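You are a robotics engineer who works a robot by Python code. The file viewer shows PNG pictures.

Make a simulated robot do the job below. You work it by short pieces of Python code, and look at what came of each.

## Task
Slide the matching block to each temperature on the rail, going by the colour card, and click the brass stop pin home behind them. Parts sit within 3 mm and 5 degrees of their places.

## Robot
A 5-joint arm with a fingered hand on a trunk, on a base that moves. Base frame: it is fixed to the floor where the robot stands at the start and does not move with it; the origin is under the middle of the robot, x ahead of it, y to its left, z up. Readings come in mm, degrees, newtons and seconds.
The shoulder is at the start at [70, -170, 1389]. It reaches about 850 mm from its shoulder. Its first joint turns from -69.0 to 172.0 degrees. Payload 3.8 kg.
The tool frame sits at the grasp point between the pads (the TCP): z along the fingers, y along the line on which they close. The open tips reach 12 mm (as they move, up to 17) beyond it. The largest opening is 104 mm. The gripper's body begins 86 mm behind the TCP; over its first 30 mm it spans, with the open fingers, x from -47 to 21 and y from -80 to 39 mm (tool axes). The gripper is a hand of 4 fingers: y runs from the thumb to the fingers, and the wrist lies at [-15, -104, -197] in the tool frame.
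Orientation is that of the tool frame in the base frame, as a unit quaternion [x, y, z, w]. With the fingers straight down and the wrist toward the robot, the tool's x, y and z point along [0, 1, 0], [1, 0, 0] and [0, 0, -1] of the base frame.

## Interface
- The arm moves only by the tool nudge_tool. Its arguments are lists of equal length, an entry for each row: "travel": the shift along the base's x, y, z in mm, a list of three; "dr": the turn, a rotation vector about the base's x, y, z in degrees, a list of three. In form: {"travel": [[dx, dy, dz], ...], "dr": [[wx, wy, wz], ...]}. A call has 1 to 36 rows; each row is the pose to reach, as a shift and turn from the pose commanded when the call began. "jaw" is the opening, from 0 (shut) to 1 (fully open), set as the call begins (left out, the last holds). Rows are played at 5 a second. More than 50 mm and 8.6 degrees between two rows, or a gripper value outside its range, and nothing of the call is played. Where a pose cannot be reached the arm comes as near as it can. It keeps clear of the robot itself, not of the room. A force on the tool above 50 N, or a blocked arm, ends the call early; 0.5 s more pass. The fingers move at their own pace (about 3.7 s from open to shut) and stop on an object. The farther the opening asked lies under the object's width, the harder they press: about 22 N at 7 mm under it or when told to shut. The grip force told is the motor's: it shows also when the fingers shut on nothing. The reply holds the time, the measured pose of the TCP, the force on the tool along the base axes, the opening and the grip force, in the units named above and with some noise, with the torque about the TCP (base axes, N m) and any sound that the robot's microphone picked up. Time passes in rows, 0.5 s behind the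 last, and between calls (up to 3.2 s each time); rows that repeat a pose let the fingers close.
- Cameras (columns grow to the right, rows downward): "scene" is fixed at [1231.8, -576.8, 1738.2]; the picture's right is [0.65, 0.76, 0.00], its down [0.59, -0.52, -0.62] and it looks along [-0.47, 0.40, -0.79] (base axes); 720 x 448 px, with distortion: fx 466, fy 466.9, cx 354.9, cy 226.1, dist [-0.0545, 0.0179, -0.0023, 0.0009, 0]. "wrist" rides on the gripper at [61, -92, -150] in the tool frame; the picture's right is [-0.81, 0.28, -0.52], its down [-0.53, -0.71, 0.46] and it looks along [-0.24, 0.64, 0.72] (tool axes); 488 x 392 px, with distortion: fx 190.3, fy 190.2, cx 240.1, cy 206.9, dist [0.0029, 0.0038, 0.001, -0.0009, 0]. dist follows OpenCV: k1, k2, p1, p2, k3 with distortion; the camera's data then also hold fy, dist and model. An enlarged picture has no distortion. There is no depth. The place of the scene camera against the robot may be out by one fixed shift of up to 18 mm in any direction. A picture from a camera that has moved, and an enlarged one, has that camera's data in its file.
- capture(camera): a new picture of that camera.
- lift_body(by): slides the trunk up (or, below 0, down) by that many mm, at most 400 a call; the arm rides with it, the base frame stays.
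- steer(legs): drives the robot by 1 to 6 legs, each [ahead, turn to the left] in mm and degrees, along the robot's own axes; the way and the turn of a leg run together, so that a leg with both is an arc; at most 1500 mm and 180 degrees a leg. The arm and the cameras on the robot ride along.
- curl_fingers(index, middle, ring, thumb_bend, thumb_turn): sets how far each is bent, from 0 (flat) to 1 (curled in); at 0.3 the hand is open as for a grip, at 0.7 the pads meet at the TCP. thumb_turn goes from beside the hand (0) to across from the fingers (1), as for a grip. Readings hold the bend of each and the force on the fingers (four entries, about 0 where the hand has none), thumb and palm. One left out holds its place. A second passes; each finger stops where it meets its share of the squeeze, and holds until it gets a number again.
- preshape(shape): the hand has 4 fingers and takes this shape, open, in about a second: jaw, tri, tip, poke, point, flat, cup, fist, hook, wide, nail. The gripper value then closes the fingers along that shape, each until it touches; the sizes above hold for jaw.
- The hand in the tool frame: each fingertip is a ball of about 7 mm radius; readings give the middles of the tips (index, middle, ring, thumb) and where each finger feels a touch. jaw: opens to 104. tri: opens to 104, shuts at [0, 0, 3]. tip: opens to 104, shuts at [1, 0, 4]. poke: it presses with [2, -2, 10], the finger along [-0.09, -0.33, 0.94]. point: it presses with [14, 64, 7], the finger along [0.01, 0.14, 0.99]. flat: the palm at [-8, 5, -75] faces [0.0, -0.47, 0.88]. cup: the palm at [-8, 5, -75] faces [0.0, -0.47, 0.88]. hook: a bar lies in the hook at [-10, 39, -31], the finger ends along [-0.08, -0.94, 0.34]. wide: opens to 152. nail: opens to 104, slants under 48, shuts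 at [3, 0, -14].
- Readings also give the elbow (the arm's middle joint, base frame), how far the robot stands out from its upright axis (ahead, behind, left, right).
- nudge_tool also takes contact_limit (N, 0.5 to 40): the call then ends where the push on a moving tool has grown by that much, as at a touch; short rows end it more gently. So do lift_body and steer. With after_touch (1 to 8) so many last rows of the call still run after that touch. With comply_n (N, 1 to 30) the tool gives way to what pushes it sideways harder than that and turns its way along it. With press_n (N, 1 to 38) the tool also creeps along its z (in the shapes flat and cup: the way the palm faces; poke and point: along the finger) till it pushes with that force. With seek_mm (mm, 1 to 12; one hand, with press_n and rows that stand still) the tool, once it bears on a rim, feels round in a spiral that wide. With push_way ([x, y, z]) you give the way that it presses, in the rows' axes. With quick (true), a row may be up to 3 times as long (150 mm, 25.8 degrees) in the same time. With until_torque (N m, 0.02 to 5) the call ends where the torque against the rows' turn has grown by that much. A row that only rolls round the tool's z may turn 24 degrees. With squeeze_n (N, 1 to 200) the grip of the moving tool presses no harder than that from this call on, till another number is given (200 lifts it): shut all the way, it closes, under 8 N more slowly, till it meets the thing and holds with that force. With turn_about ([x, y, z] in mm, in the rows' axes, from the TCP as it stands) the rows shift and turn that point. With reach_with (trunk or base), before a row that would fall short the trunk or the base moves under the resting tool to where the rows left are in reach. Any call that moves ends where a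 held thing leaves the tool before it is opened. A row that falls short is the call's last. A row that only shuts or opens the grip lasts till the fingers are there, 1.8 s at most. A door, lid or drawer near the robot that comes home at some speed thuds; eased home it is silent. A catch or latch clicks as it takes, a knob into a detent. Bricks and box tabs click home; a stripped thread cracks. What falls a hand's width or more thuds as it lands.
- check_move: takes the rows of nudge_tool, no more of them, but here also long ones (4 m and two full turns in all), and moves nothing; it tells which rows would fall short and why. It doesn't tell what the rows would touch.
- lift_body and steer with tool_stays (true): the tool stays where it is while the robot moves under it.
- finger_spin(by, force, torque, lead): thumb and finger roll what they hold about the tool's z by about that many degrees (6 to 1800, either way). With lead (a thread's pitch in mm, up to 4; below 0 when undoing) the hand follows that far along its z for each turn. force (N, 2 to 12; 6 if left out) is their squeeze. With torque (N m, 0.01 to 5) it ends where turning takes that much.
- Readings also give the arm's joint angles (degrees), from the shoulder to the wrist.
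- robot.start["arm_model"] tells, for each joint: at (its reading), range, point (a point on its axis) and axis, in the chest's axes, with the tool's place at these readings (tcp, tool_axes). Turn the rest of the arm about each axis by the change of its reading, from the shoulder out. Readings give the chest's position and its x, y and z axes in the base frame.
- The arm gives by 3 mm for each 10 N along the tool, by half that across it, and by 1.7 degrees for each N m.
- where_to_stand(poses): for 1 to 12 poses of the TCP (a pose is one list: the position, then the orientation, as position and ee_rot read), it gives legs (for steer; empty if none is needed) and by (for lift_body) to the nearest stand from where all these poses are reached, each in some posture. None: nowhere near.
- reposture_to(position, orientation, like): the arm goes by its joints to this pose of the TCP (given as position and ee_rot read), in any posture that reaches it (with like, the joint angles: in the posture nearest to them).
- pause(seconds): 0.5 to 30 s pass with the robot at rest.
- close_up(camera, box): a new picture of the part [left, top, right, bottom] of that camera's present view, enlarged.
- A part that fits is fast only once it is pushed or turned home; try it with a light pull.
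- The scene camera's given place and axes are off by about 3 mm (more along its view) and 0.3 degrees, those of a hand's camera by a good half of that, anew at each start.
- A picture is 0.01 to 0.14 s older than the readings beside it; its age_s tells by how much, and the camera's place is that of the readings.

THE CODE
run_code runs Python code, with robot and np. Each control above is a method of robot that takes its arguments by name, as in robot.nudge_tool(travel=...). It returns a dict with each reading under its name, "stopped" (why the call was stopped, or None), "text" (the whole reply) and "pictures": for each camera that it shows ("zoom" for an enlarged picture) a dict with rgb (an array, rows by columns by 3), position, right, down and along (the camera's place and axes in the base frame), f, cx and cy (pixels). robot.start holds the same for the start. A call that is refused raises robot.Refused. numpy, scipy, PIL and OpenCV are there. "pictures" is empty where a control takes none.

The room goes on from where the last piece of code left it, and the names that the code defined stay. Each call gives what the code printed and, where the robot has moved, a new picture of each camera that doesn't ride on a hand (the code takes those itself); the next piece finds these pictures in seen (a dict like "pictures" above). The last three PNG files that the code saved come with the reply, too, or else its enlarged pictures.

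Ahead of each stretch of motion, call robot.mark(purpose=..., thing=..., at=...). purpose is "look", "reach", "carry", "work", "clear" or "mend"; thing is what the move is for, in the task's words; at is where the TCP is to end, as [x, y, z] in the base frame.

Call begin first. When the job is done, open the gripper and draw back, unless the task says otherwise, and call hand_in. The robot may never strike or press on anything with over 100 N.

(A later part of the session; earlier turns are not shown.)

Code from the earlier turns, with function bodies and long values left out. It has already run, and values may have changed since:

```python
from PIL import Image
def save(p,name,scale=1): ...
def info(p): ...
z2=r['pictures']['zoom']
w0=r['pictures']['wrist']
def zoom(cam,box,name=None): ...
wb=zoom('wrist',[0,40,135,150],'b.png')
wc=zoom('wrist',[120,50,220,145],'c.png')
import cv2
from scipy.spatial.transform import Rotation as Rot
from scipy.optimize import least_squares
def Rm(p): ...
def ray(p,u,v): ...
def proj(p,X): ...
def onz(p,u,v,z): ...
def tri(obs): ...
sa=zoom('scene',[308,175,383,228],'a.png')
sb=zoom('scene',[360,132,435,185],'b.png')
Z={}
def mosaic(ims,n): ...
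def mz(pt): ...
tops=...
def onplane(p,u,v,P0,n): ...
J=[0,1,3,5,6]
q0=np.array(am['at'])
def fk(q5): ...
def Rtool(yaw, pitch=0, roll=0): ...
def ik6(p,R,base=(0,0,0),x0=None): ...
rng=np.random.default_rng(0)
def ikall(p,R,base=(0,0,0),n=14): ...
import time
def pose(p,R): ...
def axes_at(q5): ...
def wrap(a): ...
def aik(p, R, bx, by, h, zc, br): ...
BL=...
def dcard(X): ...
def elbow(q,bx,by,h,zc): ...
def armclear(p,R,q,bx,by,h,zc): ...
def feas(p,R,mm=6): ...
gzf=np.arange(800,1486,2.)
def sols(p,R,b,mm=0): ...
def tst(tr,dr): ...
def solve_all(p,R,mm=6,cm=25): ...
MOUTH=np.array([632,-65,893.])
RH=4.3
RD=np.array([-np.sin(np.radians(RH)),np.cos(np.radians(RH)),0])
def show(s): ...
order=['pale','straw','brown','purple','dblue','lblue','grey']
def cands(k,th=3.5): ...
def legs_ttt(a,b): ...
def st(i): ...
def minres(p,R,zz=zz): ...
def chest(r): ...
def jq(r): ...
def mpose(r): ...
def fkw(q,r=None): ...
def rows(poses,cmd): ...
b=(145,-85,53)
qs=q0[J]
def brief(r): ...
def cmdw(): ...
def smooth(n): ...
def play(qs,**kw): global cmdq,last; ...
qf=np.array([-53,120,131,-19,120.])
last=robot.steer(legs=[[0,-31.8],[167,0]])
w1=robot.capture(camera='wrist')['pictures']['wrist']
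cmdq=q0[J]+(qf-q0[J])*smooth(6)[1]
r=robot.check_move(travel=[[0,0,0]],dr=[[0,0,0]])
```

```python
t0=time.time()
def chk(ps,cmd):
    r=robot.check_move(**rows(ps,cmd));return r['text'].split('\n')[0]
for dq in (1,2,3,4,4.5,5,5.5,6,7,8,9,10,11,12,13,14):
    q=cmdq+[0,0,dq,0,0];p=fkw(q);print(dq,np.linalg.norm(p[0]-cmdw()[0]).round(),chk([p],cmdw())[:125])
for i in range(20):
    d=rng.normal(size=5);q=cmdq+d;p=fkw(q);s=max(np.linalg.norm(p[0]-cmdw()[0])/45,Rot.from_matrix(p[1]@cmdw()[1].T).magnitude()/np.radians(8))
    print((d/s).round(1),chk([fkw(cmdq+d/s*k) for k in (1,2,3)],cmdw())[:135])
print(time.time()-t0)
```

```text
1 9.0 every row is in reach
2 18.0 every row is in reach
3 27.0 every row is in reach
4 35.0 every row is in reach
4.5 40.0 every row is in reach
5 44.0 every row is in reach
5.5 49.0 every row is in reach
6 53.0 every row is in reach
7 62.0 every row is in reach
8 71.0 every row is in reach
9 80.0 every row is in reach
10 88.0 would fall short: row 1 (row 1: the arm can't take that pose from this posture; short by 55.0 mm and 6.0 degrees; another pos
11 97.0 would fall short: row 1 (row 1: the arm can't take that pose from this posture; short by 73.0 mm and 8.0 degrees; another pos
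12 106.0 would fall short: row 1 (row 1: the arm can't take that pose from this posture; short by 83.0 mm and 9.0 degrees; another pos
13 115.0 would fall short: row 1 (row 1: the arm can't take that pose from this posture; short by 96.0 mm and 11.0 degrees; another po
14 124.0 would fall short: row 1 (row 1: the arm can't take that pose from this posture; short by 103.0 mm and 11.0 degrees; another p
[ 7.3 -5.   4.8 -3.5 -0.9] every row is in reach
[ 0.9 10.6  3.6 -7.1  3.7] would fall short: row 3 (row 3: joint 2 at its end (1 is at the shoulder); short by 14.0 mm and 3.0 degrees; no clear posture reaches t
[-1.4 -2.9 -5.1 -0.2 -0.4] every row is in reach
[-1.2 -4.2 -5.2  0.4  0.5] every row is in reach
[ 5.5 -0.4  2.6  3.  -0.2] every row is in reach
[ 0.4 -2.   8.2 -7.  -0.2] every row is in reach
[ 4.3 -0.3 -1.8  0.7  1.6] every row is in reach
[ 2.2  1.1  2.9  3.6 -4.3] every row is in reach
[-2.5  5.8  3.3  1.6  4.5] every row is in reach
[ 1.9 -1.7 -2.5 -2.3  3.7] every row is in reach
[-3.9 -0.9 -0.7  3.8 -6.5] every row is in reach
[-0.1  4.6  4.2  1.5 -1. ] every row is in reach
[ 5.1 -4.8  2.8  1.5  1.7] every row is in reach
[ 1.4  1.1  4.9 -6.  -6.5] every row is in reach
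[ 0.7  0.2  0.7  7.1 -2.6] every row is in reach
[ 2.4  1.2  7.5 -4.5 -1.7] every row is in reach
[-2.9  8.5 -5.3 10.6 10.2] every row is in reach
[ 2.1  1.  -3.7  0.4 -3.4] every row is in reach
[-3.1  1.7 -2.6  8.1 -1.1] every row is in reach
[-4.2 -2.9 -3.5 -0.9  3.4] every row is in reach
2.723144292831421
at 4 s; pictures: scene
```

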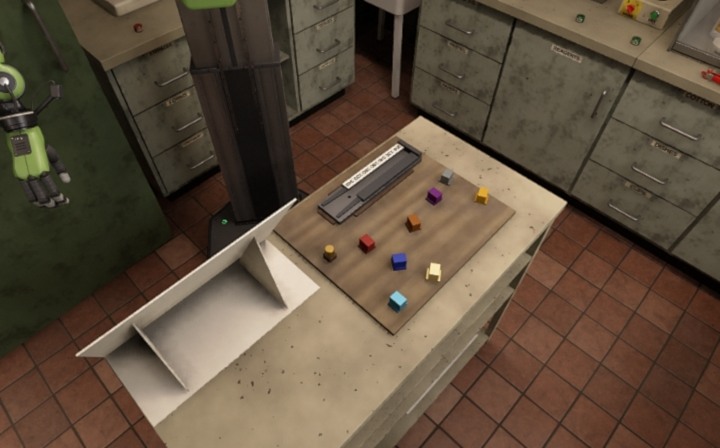

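```python
def cmdpos(n=2):
    o=[]
    for k in range(n):
        for dr in ([0,0,0],[180,0,0],[0,180,0],[0,0,180]):
            d=rng.uniform(-.5,.5,3)
            r=robot.check_move(travel=[d.tolist()],dr=[dr]);o.append(np.mean(r['fingertips at the last pose, as now bent (base frame)'],0)-d)
    return np.mean(o,0)
t0=time.time();print(cmdpos(),cmdpos(),time.time()-t0,cmdw()[0],last['position'])
def okrow(ps,cmd): return chk(ps,cmd).startswith('every')
def resid(p,R,br=1,r=None):
    c,A=chest(r or last);return aik(A.T@(p-c),A.T@R,0,0,0,0,br)
q1_=cmdq+[0,0,2,0,0];q2_=cmdq+[0,0,4,0,0];q3_=cmdq+[0,0,6,0,0]
for ax in range(3):
    out=[]
    for d in np.arange(-4,4.1,0.5)*(1 if ax==2 else 3):
        e=np.eye(3)[ax]*d
        out.append((d,okrow([(fkw(q)[0]+e,fkw(q)[1]) for q in (q1_,q2_,q3_)],cmdw()),resid(fkw(q2_)[0]+e,fkw(q2_)[1])[1]))
    print('pos',ax,[(float(a),round(float(c),2)) for a,b_,c in out if b_])
for ax in range(3):
    out=[]
    for d in np.arange(-6,6.1,0.5):
        e=Rot.from_rotvec(np.eye(3)[ax]*d,degrees=True).as_matrix()
        out.append((d,okrow([(fkw(q)[0],e@fkw(q)[1]) for q in (q1_,q2_,q3_)],cmdw()),resid(fkw(q2_)[0],e@fkw(q2_)[1])[1]))
    print('rot',ax,[(float(a),round(float(c),2)) for a,b_,c in out if b_])
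```

```text
[ 328.65 -612.18 1023.31] [ 328.64 -612.18 1023.25] 7.409870624542236 [ 327.21 -608.83 1024.4 ] [326.9, -610.8, 1025.3]
pos 0 [(-3.0, 0.74), (-1.5, 0.37), (0.0, 0.01), (1.5, -0.34), (3.0, -0.67), (4.5, -0.99)]
pos 1 [(-12.0, 0.33), (-10.5, 0.3), (-9.0, 0.27), (-7.5, 0.23), (-6.0, 0.19), (-4.5, 0.15), (-3.0, 0.11), (-1.5, 0.06), (0.0, 0.01), (1.5, -0.05), (3.0, -0.1), (4.5, -0.16), (6.0, -0.23), (7.5, -0.29), (9.0, -0.36), (10.5, -0.43), (12.0, -0.51)]
pos 2 [(-4.0, -1.16), (-3.5, -1.02), (-3.0, -0.87), (-2.5, -0.73), (-2.0, -0.58), (-1.5, -0.43), (-1.0, -0.29), (-0.5, -0.14), (0.0, 0.01), (0.5, 0.16), (1.0, 0.31), (1.5, 0.46), (2.0, 0.61), (2.5, 0.76)]
rot 0 [(-4.5, -1.07), (-4.0, -0.92), (-3.5, -0.77), (-3.0, -0.64), (-2.5, -0.51), (-2.0, -0.39), (-1.5, -0.27), (-1.0, -0.17), (-0.5, -0.08), (0.0, 0.01), (0.5, 0.08), (1.0, 0.15), (1.5, 0.21), (2.0, 0.25), (2.5, 0.29), (3.0, 0.32), (3.5, 0.33), (4.0, 0.34), (4.5, 0.33), (5.0, 0.31), (5.5, 0.29), (6.0, 0.25)]
rot 1 [(-1.5, -0.99), (-1.0, -0.66), (-0.5, -0.32), (0.0, 0.01), (0.5, 0.34), (1.0, 0.67)]
rot 2 [(-6.0, 0.49), (-5.5, 0.45), (-5.0, 0.41), (-4.5, 0.37), (-4.0, 0.33), (-3.5, 0.29), (-3.0, 0.25), (-2.5, 0.21), (-2.0, 0.17), (-1.5, 0.13), (-1.0, 0.09), (-0.5, 0.05), (0.0, 0.01), (0.5, -0.03), (1.0, -0.07), (1.5, -0.12), (2.0, -0.16), (2.5, -0.2), (3.0, -0.24), (3.5, -0.29), (4.0, -0.33), (4.5, -0.38), (5.0, -0.43), (5.5, -0.47), (6.0, -0.52)]
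at 4 s; pictures: scene
```

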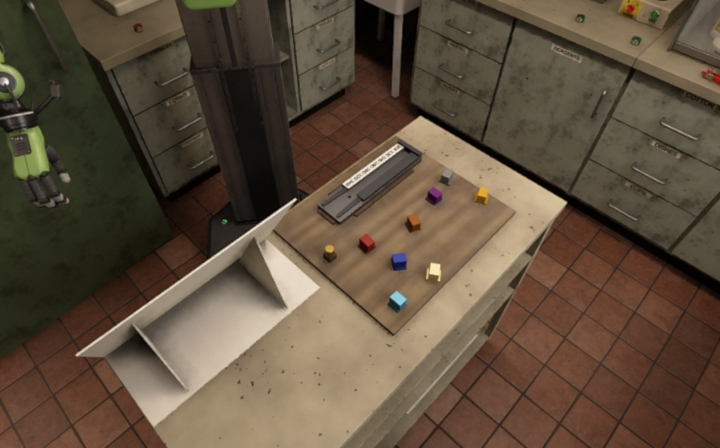

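```python
def ease(n): t=np.linspace(0,1,n+1)[1:]; return 0.25*t+0.75*(3*t*t-2*t**3)
qs=[cmdq+(qf-cmdq)*t for t in ease(8)]
print(chk([fkw(q) for q in qs],cmdw()))
r=play(qs);print([l for l in r['text'].split('\n') if 'reach' in l],r.keys())
if jq(r)[2]>129:
    last=robot.steer(legs=[[0,84.8]]);print(last['text']);print(cmdw()[0],cmdpos(1))
    w2=robot.capture(camera='wrist')['pictures']['wrist'];save(w2,'a.png',2);print(info(w2))
```

```text
every row is in reach
{'stopped': None, 'time': 6.4, 'position': [314.7, -477.0, 1030.8], 'force': [0.3, 0.2, -0.5], 'torque': [0.01, 0.0, 0.03], 'finger_gap': 47.4, 'gripper_force': 0.1, 'joint angles': [-52.9, 119.8, 0.0, 130.7, 0.0, -18.5, 119.7], 'robot x, y, heading': [137.6, -84.1, -31.7], 'chest position': [139.7, -87.0, 1387.7]}
[] dict_keys(['stopped', 'text', 'time', 'position', 'ee_rot', 'force', 'torque', 'finger_gap', 'gripper_force', 'shape', 'bend', 'finger forces', 'fingertips', 'joint angles', 'elbow', "joints allow a turn about the tool's z of", 'trunk travel left (down, up)', 'robot x, y, heading', 'stands out', 'chest position', 'chest axes', 'pictures'])
time: 10.4
position: [546.5, 45.6, 1032.1]
ee_rot: [0.225, 0.961, -0.046, -0.155]
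force: [0.4, -0.9, -0.7]
torque: [-0.02, -0.03, 0.0]
finger_gap: 47.4
gripper_force: 0.0
shape: jaw
bend: [0.52, 0.52, 0.52, 0.51, 1.0]
finger forces: [0.0, 0.1, 0.1, 0.0, 0.0, 0.1]
fingertips: [[5.7, 30.0, 4.1], [-10.6, 31.3, 3.4], [-27.4, 30.1, 0.1], [0.1, -31.2, 3.3]]
joint angles: [-52.9, 119.9, 0.0, 130.6, 0.0, -18.4, 119.8]
elbow: [642.6, -198.4, 1466.3]
trunk travel left (down, up): [-841.0, 99.0]
robot x, y, heading: [139.6, -87.4, 51.8]
stands out: [429.0, 272.0, 309.0, 545.0]
chest position: [140.2, -87.2, 1387.3]
chest axes: [[0.6176, 0.7865, 0.0001], [-0.7865, 0.6176, 0.0004], [0.0002, -0.0003, 1.0]]
[ 545.42   45.14 1030.87] [ 546.98   45.82 1032.03]
{'position': array([ 506. ,   -6.3, 1203.8]), 'right': array([ 0.97, -0.11,  0.22]), 'down': array([ 0.01, -0.88, -0.47]), 'along': array([ 0.24,  0.46, -0.86]), 'f': 190.3, 'cx': 240.1, 'cy': 206.9, 'fy': 190.2, 'dist': array([ 0.,  0.,  0., -0.,  0.]), 'model': 'radial', 'age_s': 0.092}
at 10 s; pictures: scene, a.png
```

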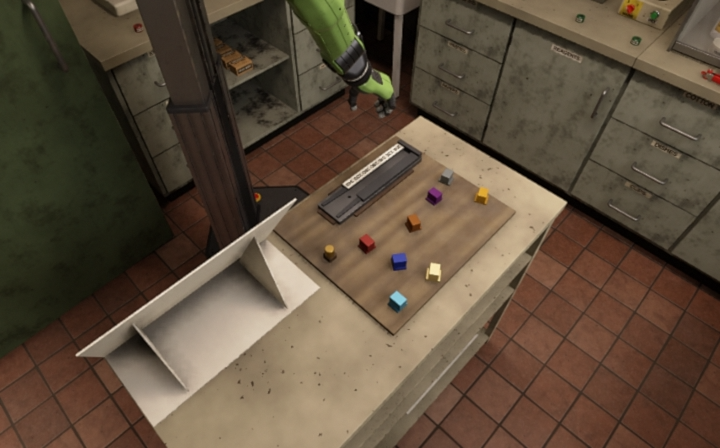

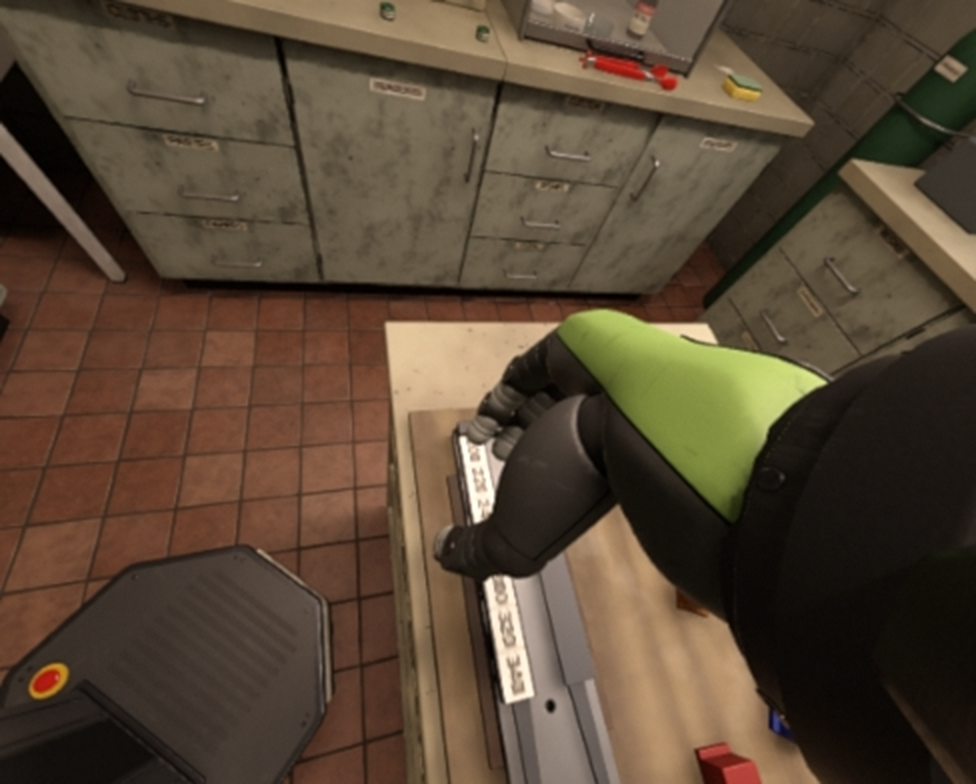

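```python
w2a=zoom('wrist',[235,320,325,392]);save(w2a,'a.png',2);print(info(w2a))
w2b=zoom('wrist',[330,335,400,392]);save(w2b,'b.png',2)
w2c=zoom('wrist',[175,145,275,225]);save(w2c,'c.png',2)
sf0=zoom('scene',[340,80,404,120]);rf0=last
```

```text
{'position': array([ 506. ,   -6.3, 1203.8]), 'right': array([ 0.97, -0.11,  0.22]), 'down': array([ 0.01, -0.88, -0.47]), 'along': array([ 0.24,  0.46, -0.86]), 'f': 1034.8, 'cx': 27.0, 'cy': -609.8, 'age_s': 0.092}
at 10 s; pictures: a.png, b.png, c.png
```

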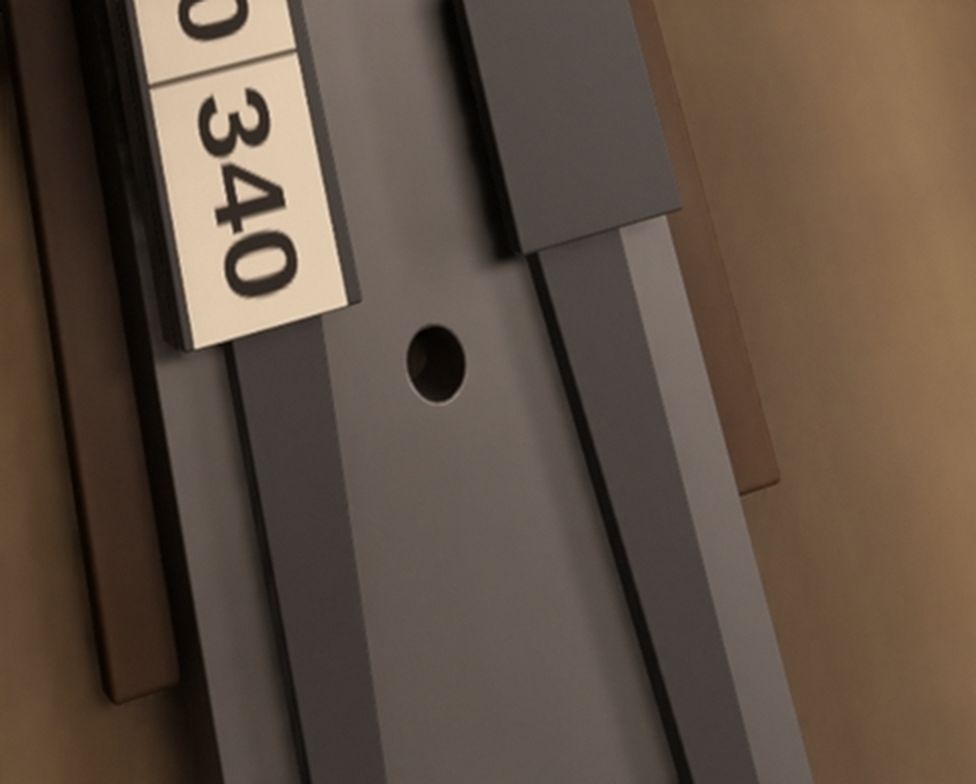

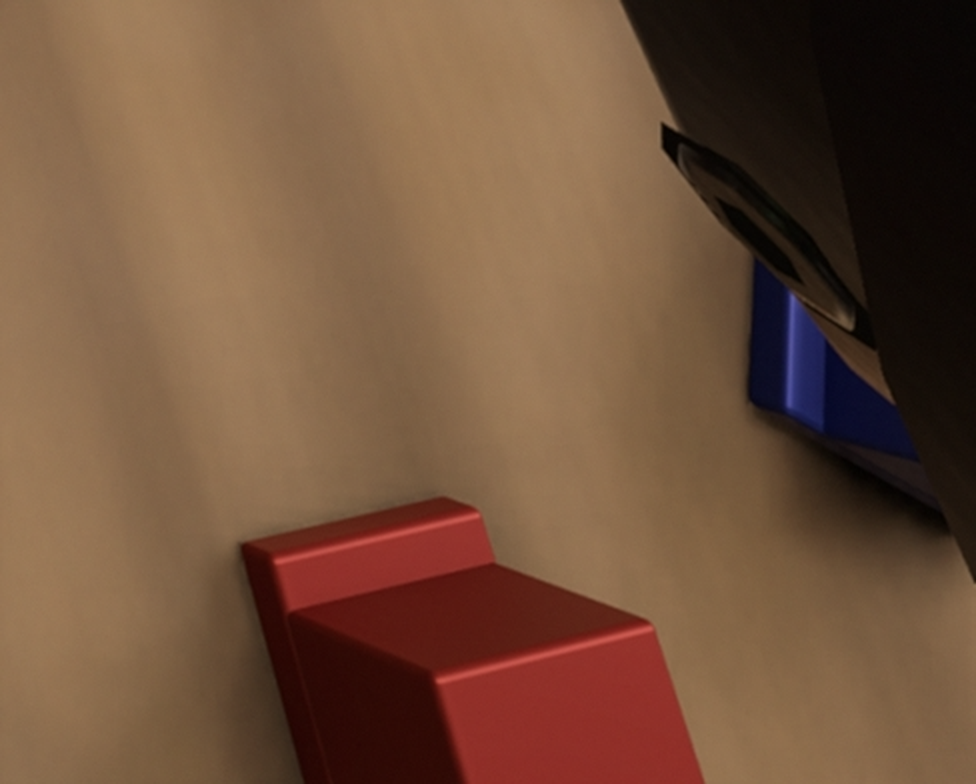

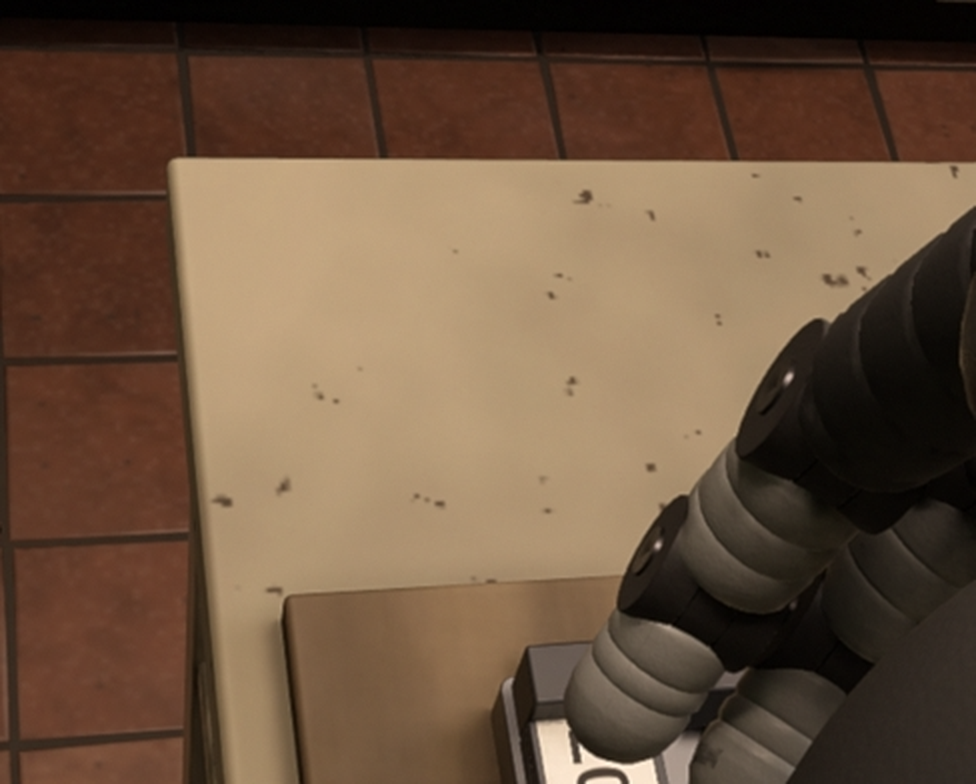

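```python
def h2(u,v): return ((u+.5)/2-.5,(v+.5)/2-.5)
OBS=[]  # name, pic, group, u, v
def add(n,p,g,uv,s=1.0): OBS.append((n,p,g,uv[0],uv[1],s))
for n,a,b_,c in [('hole',(392,185),(236,229.5),(436.5,363.5)),('lipLi',(388,116),(185,208),(361,299)),('lipRi',(450,164),(228,187),(524,253)),('lipRo',(514,210),(267,167),(683,208)),('lblo',(333,75),(137,229),(194,349)),('lbli',(385,111.5),(180,207),(348,303))]:
    add(n,sa,'s',a);add(n,wb,0,b_);add(n,w2a,1,h2(*c))
add('lbl2o',sa,'s',(404,22));add('lbl2o',w2a,1,h2(149,87));add('lbl2i',sa,'s',(456,60));add('lbl2i',w2a,1,h2(297,50))
add('lbl2o',wb,0,(58,184));add('lbl2i',wb,0,(103,162))
for i,(a,b_) in enumerate(zip(tops['red'],[(153,212),(117,187),(152,168),(187,194)])):
    add(f'red{i}',Z['red'],'s',mz(a));add(f'red{i}',wc,0,b_)
add('red1',w2b,1,h2(437,680));add('red2',w2b,1,h2(654,624))
add('bc1',sb,'s',(345,31));add('bc1',w2c,1,h2(286,596))
add('stopL',sb,'s',(384,59));add('stopL',w2c,1,h2(526,646))
add('bc3',z2,'s',(345,434));add('bc3',wc,0,(427,228))
add('pin',Z['pin'],'s',(365.5,174));add('pin',wc,0,(263.5,305))
def corr(p,dp,dr,world=False,gp=None):
    R=Rm(p);q=dict(p)
    if world: pos=p['position']+dp;R=Rot.from_rotvec(dr,degrees=True).as_matrix()@R
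    else: pos=p['position']+R@dp;R=R@Rot.from_rotvec(dr,degrees=True).as_matrix()
    if gp is not None: pos=pos+gp[:3];R=Rot.from_rotvec(gp[3:],degrees=True).as_matrix()@R
    q['position']=pos;q['right'],q['down'],q['along']=R.T;return q
def bundle():
    global CAL,PTS
    names=sorted({o[0] for o in OBS});G=sorted({o[2] for o in OBS if o[2]!='s'})
    X0=np.array([tri([(o[1],o[3],o[4]) for o in OBS if o[0]==n])[0] for n in names])
    ng=12+6*len(G)
    def f(x):
        X=x[ng:].reshape(-1,3);r=[]
        for n,p,g,u,v,s in OBS:
            q=corr(p,x[:3],x[3:6],True) if g=='s' else corr(p,x[6:9],x[9:12],False,x[12+6*G.index(g):18+6*G.index(g)])
            r+=list((proj(q,X[names.index(n)])[0]-[u,v])/s)
        return np.r_[r,x[:3]/9,x[3:6]/.3,x[6:9]/1.7,x[9:12]/.17,x[12:ng]/np.tile([.5]*3+[.08]*3,len(G))]
    s=least_squares(f,np.r_[np.zeros(ng),X0.ravel()],loss='soft_l1')
    CAL=s.x[:ng];PTS=dict(zip(names,s.x[ng:].reshape(-1,3)))
    sd=np.sqrt(np.diag(np.linalg.inv(s.jac.T@s.jac)))
    print('scene',CAL[:6],'wrist',CAL[6:12],'rms',np.sqrt(np.mean(s.fun[:2*len(OBS)]**2)));print(CAL[12:].reshape(-1,6))
    for n,e in zip(names,sd[ng:].reshape(-1,3)): print(n,PTS[n],e)
bundle()
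def SC(p): return corr(p,CAL[:3],CAL[3:6],True)
def WC(p): return corr(p,CAL[6:9],CAL[9:12])
```

```text
scene [-3.78  2.08 -3.53 -0.   -0.04 -0.01] wrist [ 1.45  0.76 -0.35 -0.03 -0.02 -0.1 ] rms 0.5732586184073548
[[-0.09 -0.02  0.03  0.    0.02  0.01]
 [ 0.1   0.01 -0.02 -0.   -0.02  0.01]]
bc1 [531.65 183.76 848.2 ] [2.3  2.26 3.17]
bc3 [ 966.5  -243.28  848.6 ] [4.47 2.49 2.91]
hole [632.58 -76.74 863.61] [2.59 1.53 2.67]
lbl2i [614.65 -36.22 874.96] [2.49 1.52 2.69]
lbl2o [592.62 -38.08 874.31] [2.38 1.48 2.67]
lbli [617.06 -66.17 874.86] [2.5  1.5  2.63]
lblo [594.93 -68.04 874.2 ] [2.39 1.47 2.65]
lipLi [618.98 -66.32 874.27] [2.52 1.53 2.68]
lipRi [644.29 -64.36 873.49] [2.64 1.55 2.63]
lipRo [669.8  -62.26 873.62] [2.77 1.6  2.62]
pin [ 735.14 -222.33  884.58] [3.24 1.84 2.55]
red0 [ 753.42 -149.3   876.47] [3.28 1.82 2.73]
red1 [ 753.99 -128.59  877.24] [3.21 1.77 2.55]
red2 [ 783.22 -128.6   877.45] [3.37 1.83 2.54]
red3 [ 783.43 -149.77  877.54] [3.4  1.85 2.62]
stopL [575.8  155.29 881.59] [2.4  2.1  2.88]
at 10 s; pictures: none, as the robot has not moved
```

```python
def ballpts(p,c,rad=7):
    d=c-p['position'];d/=np.linalg.norm(d);a=np.cross(d,[0.1,0.2,1]);a/=np.linalg.norm(a);b=np.cross(d,a);t=np.linspace(0,2*np.pi,41)
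    return c+rad*(np.outer(np.cos(t),a)+np.outer(np.sin(t),b))
def overlay(p,polys,name,scale=1,col=(0,255,0)):
    im=cv2.resize(p['rgb'].astype('uint8'),None,fx=scale,fy=scale,interpolation=cv2.INTER_CUBIC)
    for P in polys:
        uv=(proj(p,P)+.5)*scale-.5
        cv2.polylines(im,[np.round(uv*16).astype(np.int32)],False,col,1,cv2.LINE_AA,4)
    Image.fromarray(im).save(name)
def tipsw(r): p,R=mpose(r);return [p+R@np.array(t) for t in r['fingertips']]
overlay(SC(sf0),[ballpts(sf0,t) for t in tipsw(rf0)],'a.png',1.5)
wf0=zoom('wrist',[190,200,300,290]);overlay(WC(wf0),[ballpts(wf0,t) for t in tipsw(rf0)],'b.png',2)
p,R=mpose(rf0);print(R.T@(wf0['position']-p),(R.T@Rm(wf0)).round(4).tolist());p,R=mpose(robot.start);print(R.T@(w0['position']-p),(R.T@Rm(w0)).round(4).tolist())
```

```text
[  58.86  -90.51 -148.86] [[-0.8116, -0.5324, -0.2404], [0.2763, -0.7123, 0.6452], [-0.5148, 0.4573, 0.7252]]
[  61.84  -92.12 -149.38] [[-0.8104, -0.5323, -0.2449], [0.2732, -0.7131, 0.6456], [-0.5184, 0.4562, 0.7232]]
at 10 s; pictures: a.png, b.png
```

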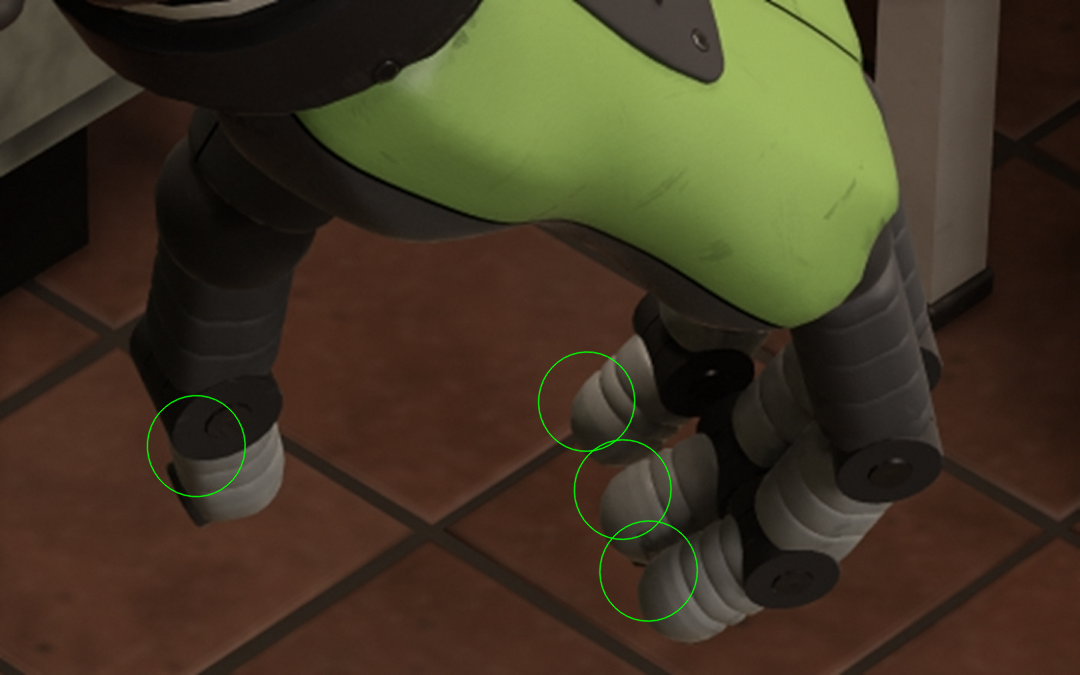

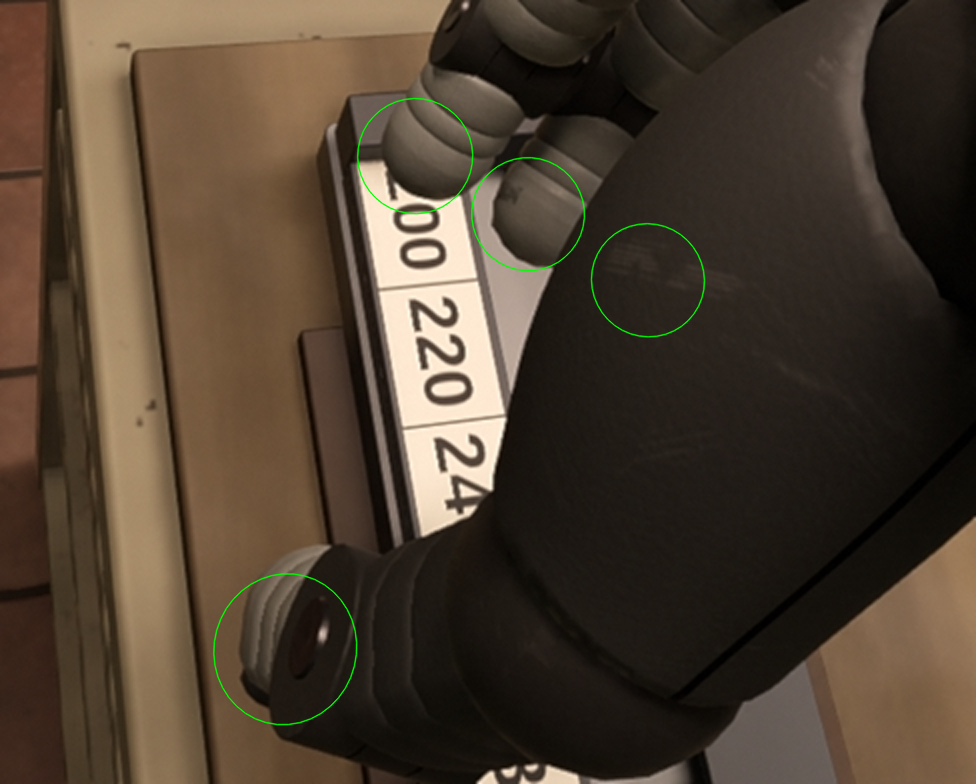

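```python
BASE=np.array([140.0,-87.1,51.85])
def blockpose(k,zt):
    P=np.array([onz(SC(Z[k]),*mz(q),zt) for q in tops[k]])
    l=(P[3]-P[0]+P[2]-P[1])/2; w=(P[1]-P[0]+P[2]-P[3])/2
    return P.mean(0),0.6*wrap(np.degrees(np.arctan2(l[1],l[0]))+90)+0.4*np.degrees(np.arctan2(w[1],w[0]))
def curve(p,R,zs=np.arange(1100,1486,25.)):
    for br in (0,1):
        q,r,m=aik(p,R,*BASE,zs,br);print('   br',br,[(int(z),round(float(a),1)) for z,a,b in zip(zs,r,m) if b>2 and abs(a)<12])
for k in order:
    c,yaw=blockpose(k,877);print(k,c,yaw)
    for fl in (0,180):
        R=Rtool(yaw-fl);p=c+2.5*R[:,0]-[0,0,5];print('  ',fl,sols(p,R,BASE));curve(p,R)
for d in (-60,-45,-30,-15,0,17): print(d,sols(MOUTH+d*RD-[0,0,4],Rtool(RH),BASE));curve(MOUTH+d*RD-[0,0,4],Rtool(RH),np.arange(1340,1391,10.))
```

```text
pale [924.47 -79.74 877.  ] 37.25254642972908
   0 [(1204, array([-58., 115.,  68.,  12., 127.]), 72)]
   br 0 []
   br 1 [(1175, 7.8), (1200, 1.0)]
   180 []
   br 0 []
   br 1 []
straw [847.8  178.31 877.  ] 27.624513855859178
   0 [(830, array([  87.,   23.,   62., -112.,    2.]), -60)]
   br 0 [(1200, 11.7), (1225, 11.0), (1250, 10.3), (1275, 9.5), (1300, 8.6), (1325, 7.7), (1350, 6.8), (1375, 5.8), (1400, 4.9), (1425, 3.6)]
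   br 1 []
   180 []
   br 0 []
   br 1 []
brown [796.64 -14.79 877.  ] 69.66043903799805
   0 [(1230, array([-50., 110.,  90.,  11.,  96.]), 85)]
   br 0 []
   br 1 [(1225, 1.9), (1250, -7.2)]
   180 []
   br 0 [(1350, -6.2)]
   br 1 []
purple [770.    86.59 877.  ] 91.39614367153528
   0 [(1108, array([-41., 127.,  90.,  29.,  98.]), 124)]
   br 0 []
   br 1 [(1100, 1.0), (1125, -2.3), (1150, -6.1), (1175, -10.0)]
   180 []
   br 0 []
   br 1 []
dblue [ 851.83 -117.12  877.  ] -32.408037384314596
   0 [(1428, array([ 10.,  37.,  59., -64.,  80.]), 124)]
   br 0 [(1325, 11.1), (1350, 8.2), (1375, 5.4), (1400, 2.8), (1425, 0.3), (1450, -2.2), (1475, -4.7)]
   br 1 []
   180 []
   br 0 []
   br 1 []
lblue [ 923.6  -190.34  877.  ] 94.01422375172623
   0 []
   br 0 []
   br 1 []
   180 []
   br 0 [(1125, -5.6), (1150, -4.5), (1175, -3.9), (1200, -4.0), (1225, -4.7), (1250, -6.4), (1275, -10.4)]
   br 1 []
grey [744.91 159.85 877.  ] 18.235676752335973
   0 [(1223, array([ 23.,  20., 101., -92.,  31.]), 3)]
   br 0 [(1100, 2.6), (1125, 2.4), (1150, 2.0), (1175, 1.4), (1200, 0.7), (1225, -0.1), (1250, -0.9), (1275, -1.8), (1300, -2.7), (1325, -3.6), (1350, -4.5), (1375, -5.3), (1400, -6.1), (1425, -6.8), (1450, -7.5), (1475, -8.1)]
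   br 1 []
   180 []
   br 0 []
   br 1 []
-60 [(1371, array([-43.,  55., 122., -64.,  92.]), 117)]
   br 0 [(1340, 2.1), (1350, 1.5), (1360, 0.8), (1370, 0.1), (1380, -0.6), (1390, -1.3)]
   br 1 []
-45 [(1374, array([-39.,  50., 121., -67.,  86.]), 131)]
   br 0 [(1340, 3.1), (1350, 2.2), (1360, 1.2), (1370, 0.3), (1380, -0.5), (1390, -1.3)]
   br 1 []
-30 [(1372, array([-35.,  47., 122., -69.,  82.]), 142)]
   br 0 [(1340, 3.4), (1350, 2.2), (1360, 1.2), (1370, 0.2), (1380, -0.8), (1390, -1.7)]
   br 1 []
-15 [(1366, array([-32.,  44., 123., -72.,  78.]), 142)]
   br 0 [(1340, 3.0), (1350, 1.8), (1360, 0.7), (1370, -0.4), (1380, -1.4), (1390, -2.3)]
   br 1 []
0 [(1358, array([-29.,  42., 124., -76.,  75.]), 142)]
   br 0 [(1340, 2.1), (1350, 0.9), (1360, -0.3), (1370, -1.3), (1380, -2.3), (1390, -3.2)]
   br 1 []
17 [(1345, array([-26.,  39., 126., -80.,  71.]), 142)]
   br 0 [(1340, 0.6), (1350, -0.6), (1360, -1.7), (1370, -2.7), (1380, -3.7), (1390, -4.5)]
   br 1 []
at 10 s; pictures: none, as the robot has not moved
```

```python
ZC=1388.3
def FK(q,zc=None):
    A=Rot.from_euler('z',BASE[2],degrees=True).as_matrix();p,R,_=fk(q)
    return np.array([BASE[0],BASE[1],ZC if zc is None else zc])+A@p,Rot.from_matrix(A@R).as_matrix()
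CMD=(cmdpos(1),FK(cmdq)[1])
def timepath(qfun,vmax=32,acc=6,rmax=6.):
    ts=np.linspace(0,1,121);P=[FK(qfun(t)) for t in ts];Q=np.array([qfun(t) for t in ts])
    ds=[max(np.linalg.norm(b[0]-a[0]),np.degrees(Rot.from_matrix(b[1]@a[1].T).magnitude())*vmax/rmax,np.abs(dq).max()*vmax/8) for a,b,dq in zip(P,P[1:],np.diff(Q,axis=0))]
    s=np.r_[0,np.cumsum(ds)];n=1
    while True:
        v=np.minimum(vmax,acc*np.minimum(np.arange(1,n+1),np.arange(n,0,-1)))
        if v.sum()>=s[-1]: break
        n+=1
    return [qfun(t) for t in np.interp(np.cumsum(v)/v.sum()*s[-1],s,ts)]
def pathinfo(qs,zc=None):
    zc=ZC if zc is None else zc;P=[FK(q,zc) for q in qs]
    low=min((p+R@np.array(t))[2] for p,R in P for t in ((-35,40,12),(14,40,12),(0,-40,12)))
    print('rows',len(qs),'lowest tip',round(low),'clear',round(min(float(armclear(p,R,np.array(q),*BASE,zc)) for (p,R),q in zip(P,qs))),'max tilt',round(max(np.degrees(np.arccos(-R[2,2].clip(-1,1))) for p,R in P)))
LOG=[]
def go(ps,q=None,check=True,**kw):
    global last,cmdq,CMD
    if check:
        c=chk(ps,CMD)
        if not c.startswith('every'): raise RuntimeError(c)
    r=robot.nudge_tool(**rows(ps,CMD),**kw);last=r;LOG.append(r);brief(r)
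    extra=[l for l in r['text'].split('\n') if l.split(':')[0] not in robot.start and not l.startswith('joints allow')]
    if extra: print('  !!',extra)
    if r['stopped'] or any('out of reach' in l for l in extra) or 'press_n' in kw or 'comply_n' in kw:
        CMD=(cmdpos(1),mpose(r)[1]);cmdq=jq(r);return False
    CMD=ps[-1];cmdq=jq(r) if q is None else np.array(q,float);return True
def goq(qs,**kw): return go([FK(q) for q in qs],qs[-1],**kw)
def lift(by,**kw):
    global last,ZC,CMD
    r=robot.lift_body(by=float(by),**kw);last=r;LOG.append(r);brief(r)
    extra=[l for l in r['text'].split('\n') if l.split(':')[0] not in robot.start and not l.startswith('joints allow')]
    if extra: print('  !!',extra)
    c=cmdpos(1);print('  cmd moved',c-CMD[0],'now',c);ZC+=c[2]-CMD[0][2];CMD=(c,CMD[1]);return not r['stopped']
def solve(p,R,zguess):
    best=None
    for br in (0,1):
        q,r,m=aik(p,R,*BASE,gzf,br)
        for i in np.nonzero((r[1:]*r[:-1]<0)&(m[1:]>0)&(m[:-1]>0))[0]:
            z=gzf[i]+2*r[i]/(r[i]-r[i+1])
            if best is None or abs(z-zguess)<abs(best[1]-zguess): best=(aik(p,R,*BASE,z,br)[0],z)
    return best
c,yaw=blockpose('pale',877);R=Rtool(yaw);pg=c+2.5*R[:,0]-[0,0,4]
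qg,zg=solve(pg,R,1204);print(qg,zg,FK(qg,zg)[0],pg)
qa=cmdq.copy();qs=timepath(lambda t:qa+(qg-qa)*t);pathinfo(qs)
robot.mark(purpose='reach',thing='pale straw block (200)',at=pg.tolist())
if goq(qs):
    lift(zg+38-ZC)
    print(last['text'])
    w3=zoom('wrist',[180,190,300,290]);s3=zoom('scene',[385,225,481,285]);r3=last
    overlay(SC(s3),[ballpts(s3,t) for t in tipsw(last)],'a.png',1.5);overlay(w3,[ballpts(w3,t) for t in tipsw(last)],'b.png',2)
    p,R=mpose(last);print(R.T@(w3['position']-p),(R.T@Rm(w3)).round(4).tolist())
```

```text
[-57.92 114.6   68.37  12.05 126.66] 1205.0145480095873 [922.9  -77.6  873.22] [922.96 -77.75 873.  ]
rows 18 lowest tip 987 clear 176 max tilt 18
{'stopped': None, 'time': 13.0, 'position': [708.3, 25.9, 1009.5], 'force': [0.2, 0.5, 0.0], 'torque': [0.0, -0.01, -0.03], 'finger_gap': 47.4, 'gripper_force': 0.0, 'joint angles': [-54.7, 117.3, 0.0, 105.9, 0.0, -6.3, 121.9], 'robot x, y, heading': [139.6, -87.4, 51.7], 'chest position': [140.1, -87.0, 1387.9]}
  !! ["out of reach, approached as far as the arm can: row 8 (row 8: the arm can't take that pose from this posture; short by 11.0 mm and 1.0 degrees)"]
at 13 s; pictures: scene
```

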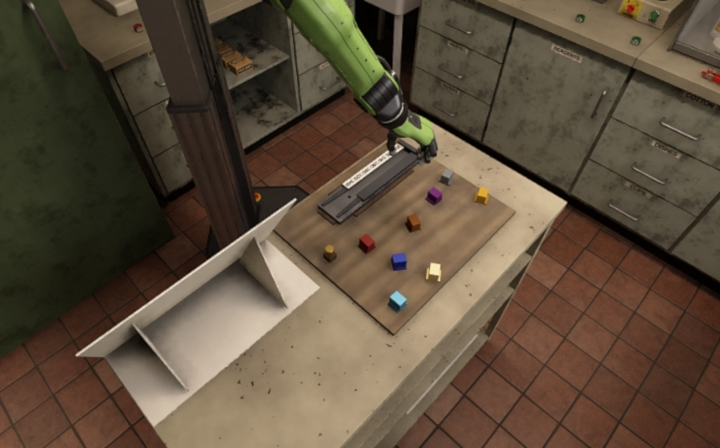

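```python
print(last['text']);print(CMD[0],FK(jq(last))[0],[FK(q)[0] for q in qs[6:8]],qs[6:8])
def rv(A,B): return Rot.from_matrix(A@B.T).as_rotvec(degrees=True)
print(rv(mpose(last)[1],FK(jq(last))[1]))
print('res measured',aik(*mpose(last),*BASE,ZC,1)[:2],'res cmd',aik(*CMD,*BASE,ZC,1)[:2])
w=robot.capture(camera='wrist')['pictures']['wrist'];p,R=mpose(last);print(R.T@(w['position']-p),(R.T@Rm(w)).round(4).tolist())
def band(qs):
    ok=[]
    for d in np.arange(-6,6.1,0.5):
        if okrow([(FK(q)[0]+[0,0,d],FK(q)[1]) for q in qs],CMD): ok.append(d)
    return (min(ok),max(ok)) if ok else None
print(band(qs[7:9]),band(qs[7:]))
save(w,'a.png',2)
s3=zoom('scene',[375,125,455,175]);overlay(SC(s3),[ballpts(s3,t) for t in tipsw(last)],'b.png',1.5);r3=last;w3=w
w3a=zoom('wrist',[190,200,300,290]);overlay(w3a,[ballpts(w3a,t) for t in tipsw(last)],'c.png',2)
```

```text
time: 13.0
position: [708.3, 25.9, 1009.5]
ee_rot: [0.315, 0.944, -0.026, -0.097]
force: [0.2, 0.5, 0.0]
torque: [0.0, -0.01, -0.03]
finger_gap: 47.4
gripper_force: 0.0
shape: jaw
bend: [0.52, 0.52, 0.52, 0.51, 1.0]
finger forces: [0.1, 0.0, 0.1, 0.0, 0.1, 0.1]
fingertips: [[5.7, 30.0, 4.1], [-10.6, 31.3, 3.4], [-27.4, 30.1, 0.1], [0.1, -31.2, 3.3]]
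joint angles: [-54.7, 117.3, 0.0, 105.9, 0.0, -6.3, 121.9]
elbow: [642.1, -209.7, 1451.5]
out of reach, approached as far as the arm can: row 8 (row 8: the arm can't take that pose from this posture; short by 11.0 mm and 1.0 degrees)
joints allow a turn about the tool's z of: [0.0, 0.0]
trunk travel left (down, up): [-841.0, 99.0]
robot x, y, heading: [139.6, -87.4, 51.7]
stands out: [508.0, 272.0, 309.0, 544.0]
chest position: [140.1, -87.0, 1387.9]
chest axes: [[0.6184, 0.7859, 0.0], [-0.7859, 0.6184, 0.0003], [0.0002, -0.0002, 1.0]]
[ 707.68   27.65 1007.01] [ 708.04   25.26 1009.84] [array([ 688.03,   30.67, 1009.83]), array([ 717.43,   23.42, 1009.42])] [array([-54.73, 118.1 , 109.01,  -8.1 , 122.34]), array([-55.09, 117.71, 104.43,  -5.83, 122.82])]
[0.05 0.1  0.01]
res measured (array([-54.92, 117.59, 105.72,  -6.12, 122.19]), np.float64(-0.2796719225051604)) res cmd (array([-55.95, 118.59, 105.53,  -6.42, 123.03]), np.float64(-1.3343546302268225))
[  61.02  -90.95 -149.32] [[-0.8112, -0.5311, -0.2447], [0.2734, -0.7145, 0.6441], [-0.517, 0.4555, 0.7248]]
(np.float64(-5.5), np.float64(0.5)) (np.float64(-1.0), np.float64(0.5))
at 13 s; pictures: scene, a.png, b.png, c.png
```

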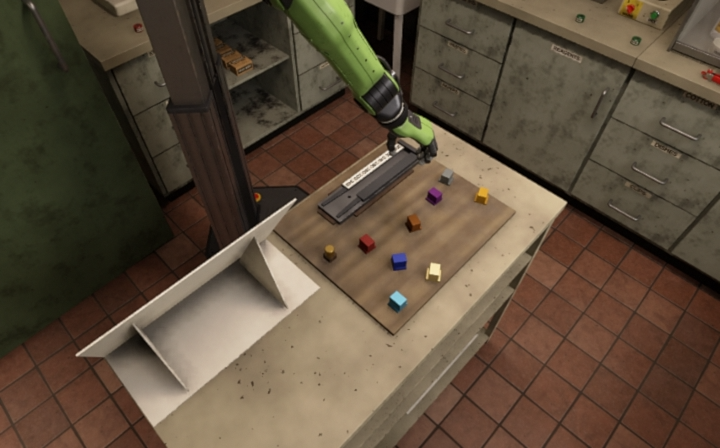

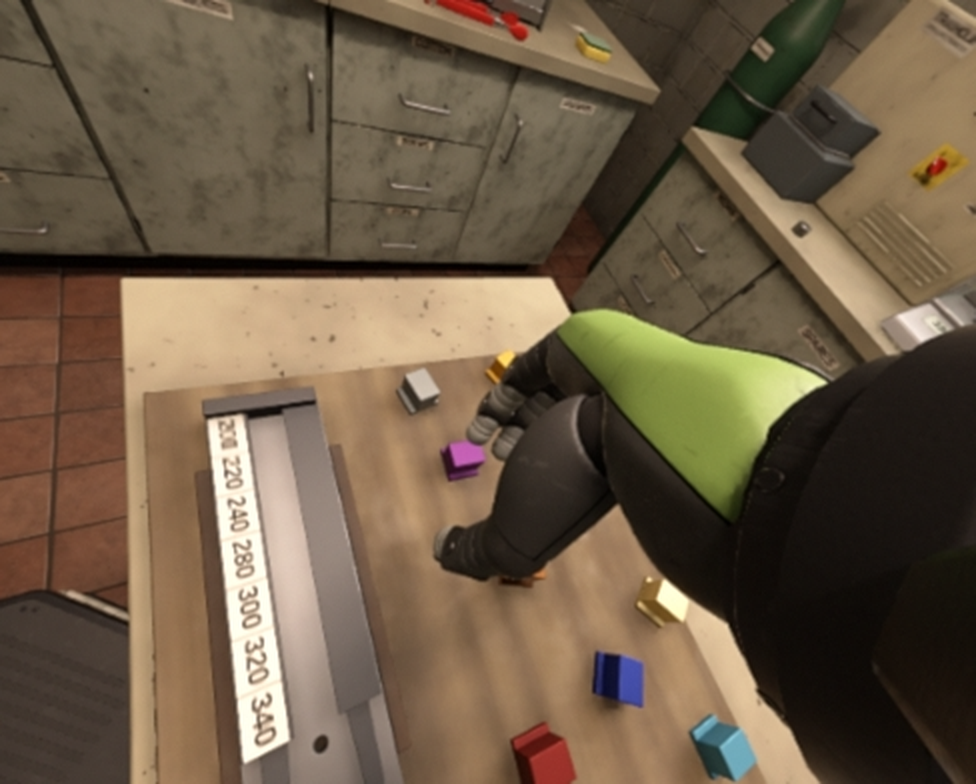

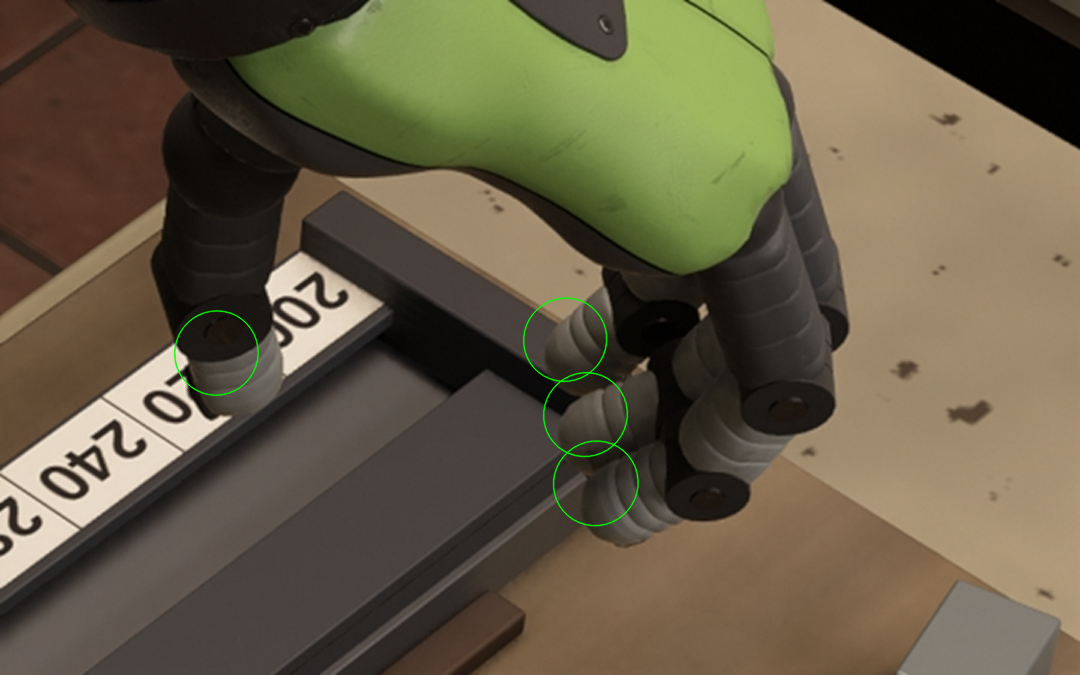

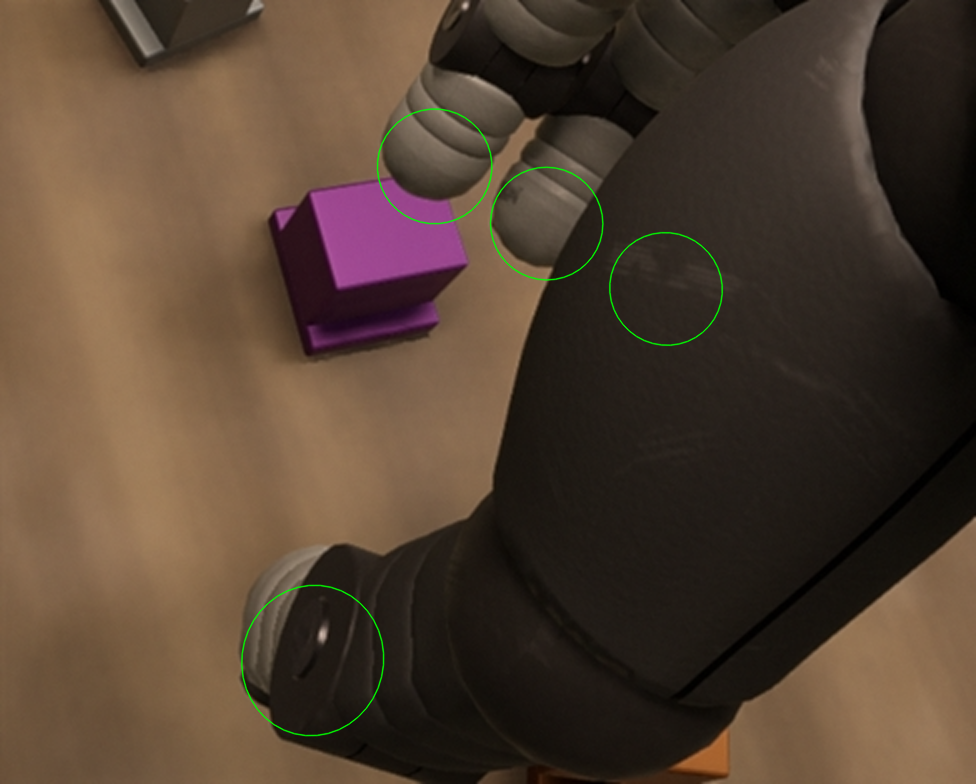

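```python
w3b=zoom('wrist',[110,325,200,392]);w3c=zoom('wrist',[65,175,165,255]);w3d=zoom('wrist',[290,280,390,392])
def extras(r):
    e=[l for l in r['text'].split('\n') if l.split(':')[0] not in robot.start and not l.startswith('joints allow')]
    if e: print('  !!',e)
def repost(q):
    global last,CMD,cmdq
    p,R=FK(q);like=np.zeros(7);like[J]=q
    r=robot.reposture_to(position=p.tolist(),orientation=Rot.from_matrix(R).as_quat().tolist(),like=like.tolist());last=r;LOG.append(r);brief(r);extras(r)
    CMD=(p,R);cmdq=np.array(q,float);print('  err',mpose(r)[0]-p,rv(mpose(r)[1],R),jq(r)-q);return not r['stopped']
repost(qg);print(cmdpos(1),CMD[0]);print(last['text'])
print(band([qg+[0,0,1,0,0],qg+[0,0,2,0,0]]))
w4=robot.capture(camera='wrist')['pictures']['wrist'];p,R=mpose(last);print(R.T@(w4['position']-p),(R.T@Rm(w4)).round(4).tolist())
save(w3b,'a.png',2);save(w3d,'b.png',2);save(w4,'c.png',2)
```

```text
{'stopped': None, 'time': 14.8, 'position': [922.0, -78.0, 1054.6], 'force': [0.5, -0.2, 0.0], 'torque': [-0.03, -0.03, 0.05], 'finger_gap': 47.4, 'gripper_force': 0.0, 'joint angles': [-57.7, 114.5, 0.0, 68.4, 0.0, 12.2, 126.5], 'robot x, y, heading': [139.6, -87.4, 51.7], 'chest position': [140.6, -85.7, 1386.6]}
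  err [-0.9  -0.4  -1.91] [0.05 0.11 0.01] [ 0.22 -0.1   0.03  0.15 -0.16]
[ 922.67  -77.57 1056.49] [ 922.9   -77.6  1056.51]
time: 14.8
position: [922.0, -78.0, 1054.6]
ee_rot: [0.444, 0.896, 0.0, -0.001]
force: [0.5, -0.2, 0.0]
torque: [-0.03, -0.03, 0.05]
finger_gap: 47.4
gripper_force: 0.0
shape: jaw
bend: [0.52, 0.52, 0.52, 0.51, 1.0]
finger forces: [0.0, 0.0, 0.1, 0.1, 0.0, 0.0]
fingertips: [[5.7, 30.0, 4.1], [-10.6, 31.3, 3.4], [-27.4, 30.1, 0.1], [0.1, -31.2, 3.3]]
joint angles: [-57.7, 114.5, 0.0, 68.4, 0.0, 12.2, 126.5]
elbow: [641.6, -222.8, 1433.9]
trunk travel left (down, up): [-841.0, 99.0]
robot x, y, heading: [139.6, -87.4, 51.7]
stands out: [554.0, 272.0, 309.0, 662.0]
chest position: [140.6, -85.7, 1386.6]
chest axes: [[0.6184, 0.7859, -0.0002], [-0.7859, 0.6184, 0.0001], [0.0002, 0.0001, 1.0]]
(np.float64(-5.0), np.float64(4.0))
[  61.05  -89.72 -149.41] [[-0.8105, -0.5335, -0.2421], [0.2756, -0.712, 0.6459], [-0.517, 0.4568, 0.724]]
at 15 s; pictures: scene, a.png, b.png, c.png
```

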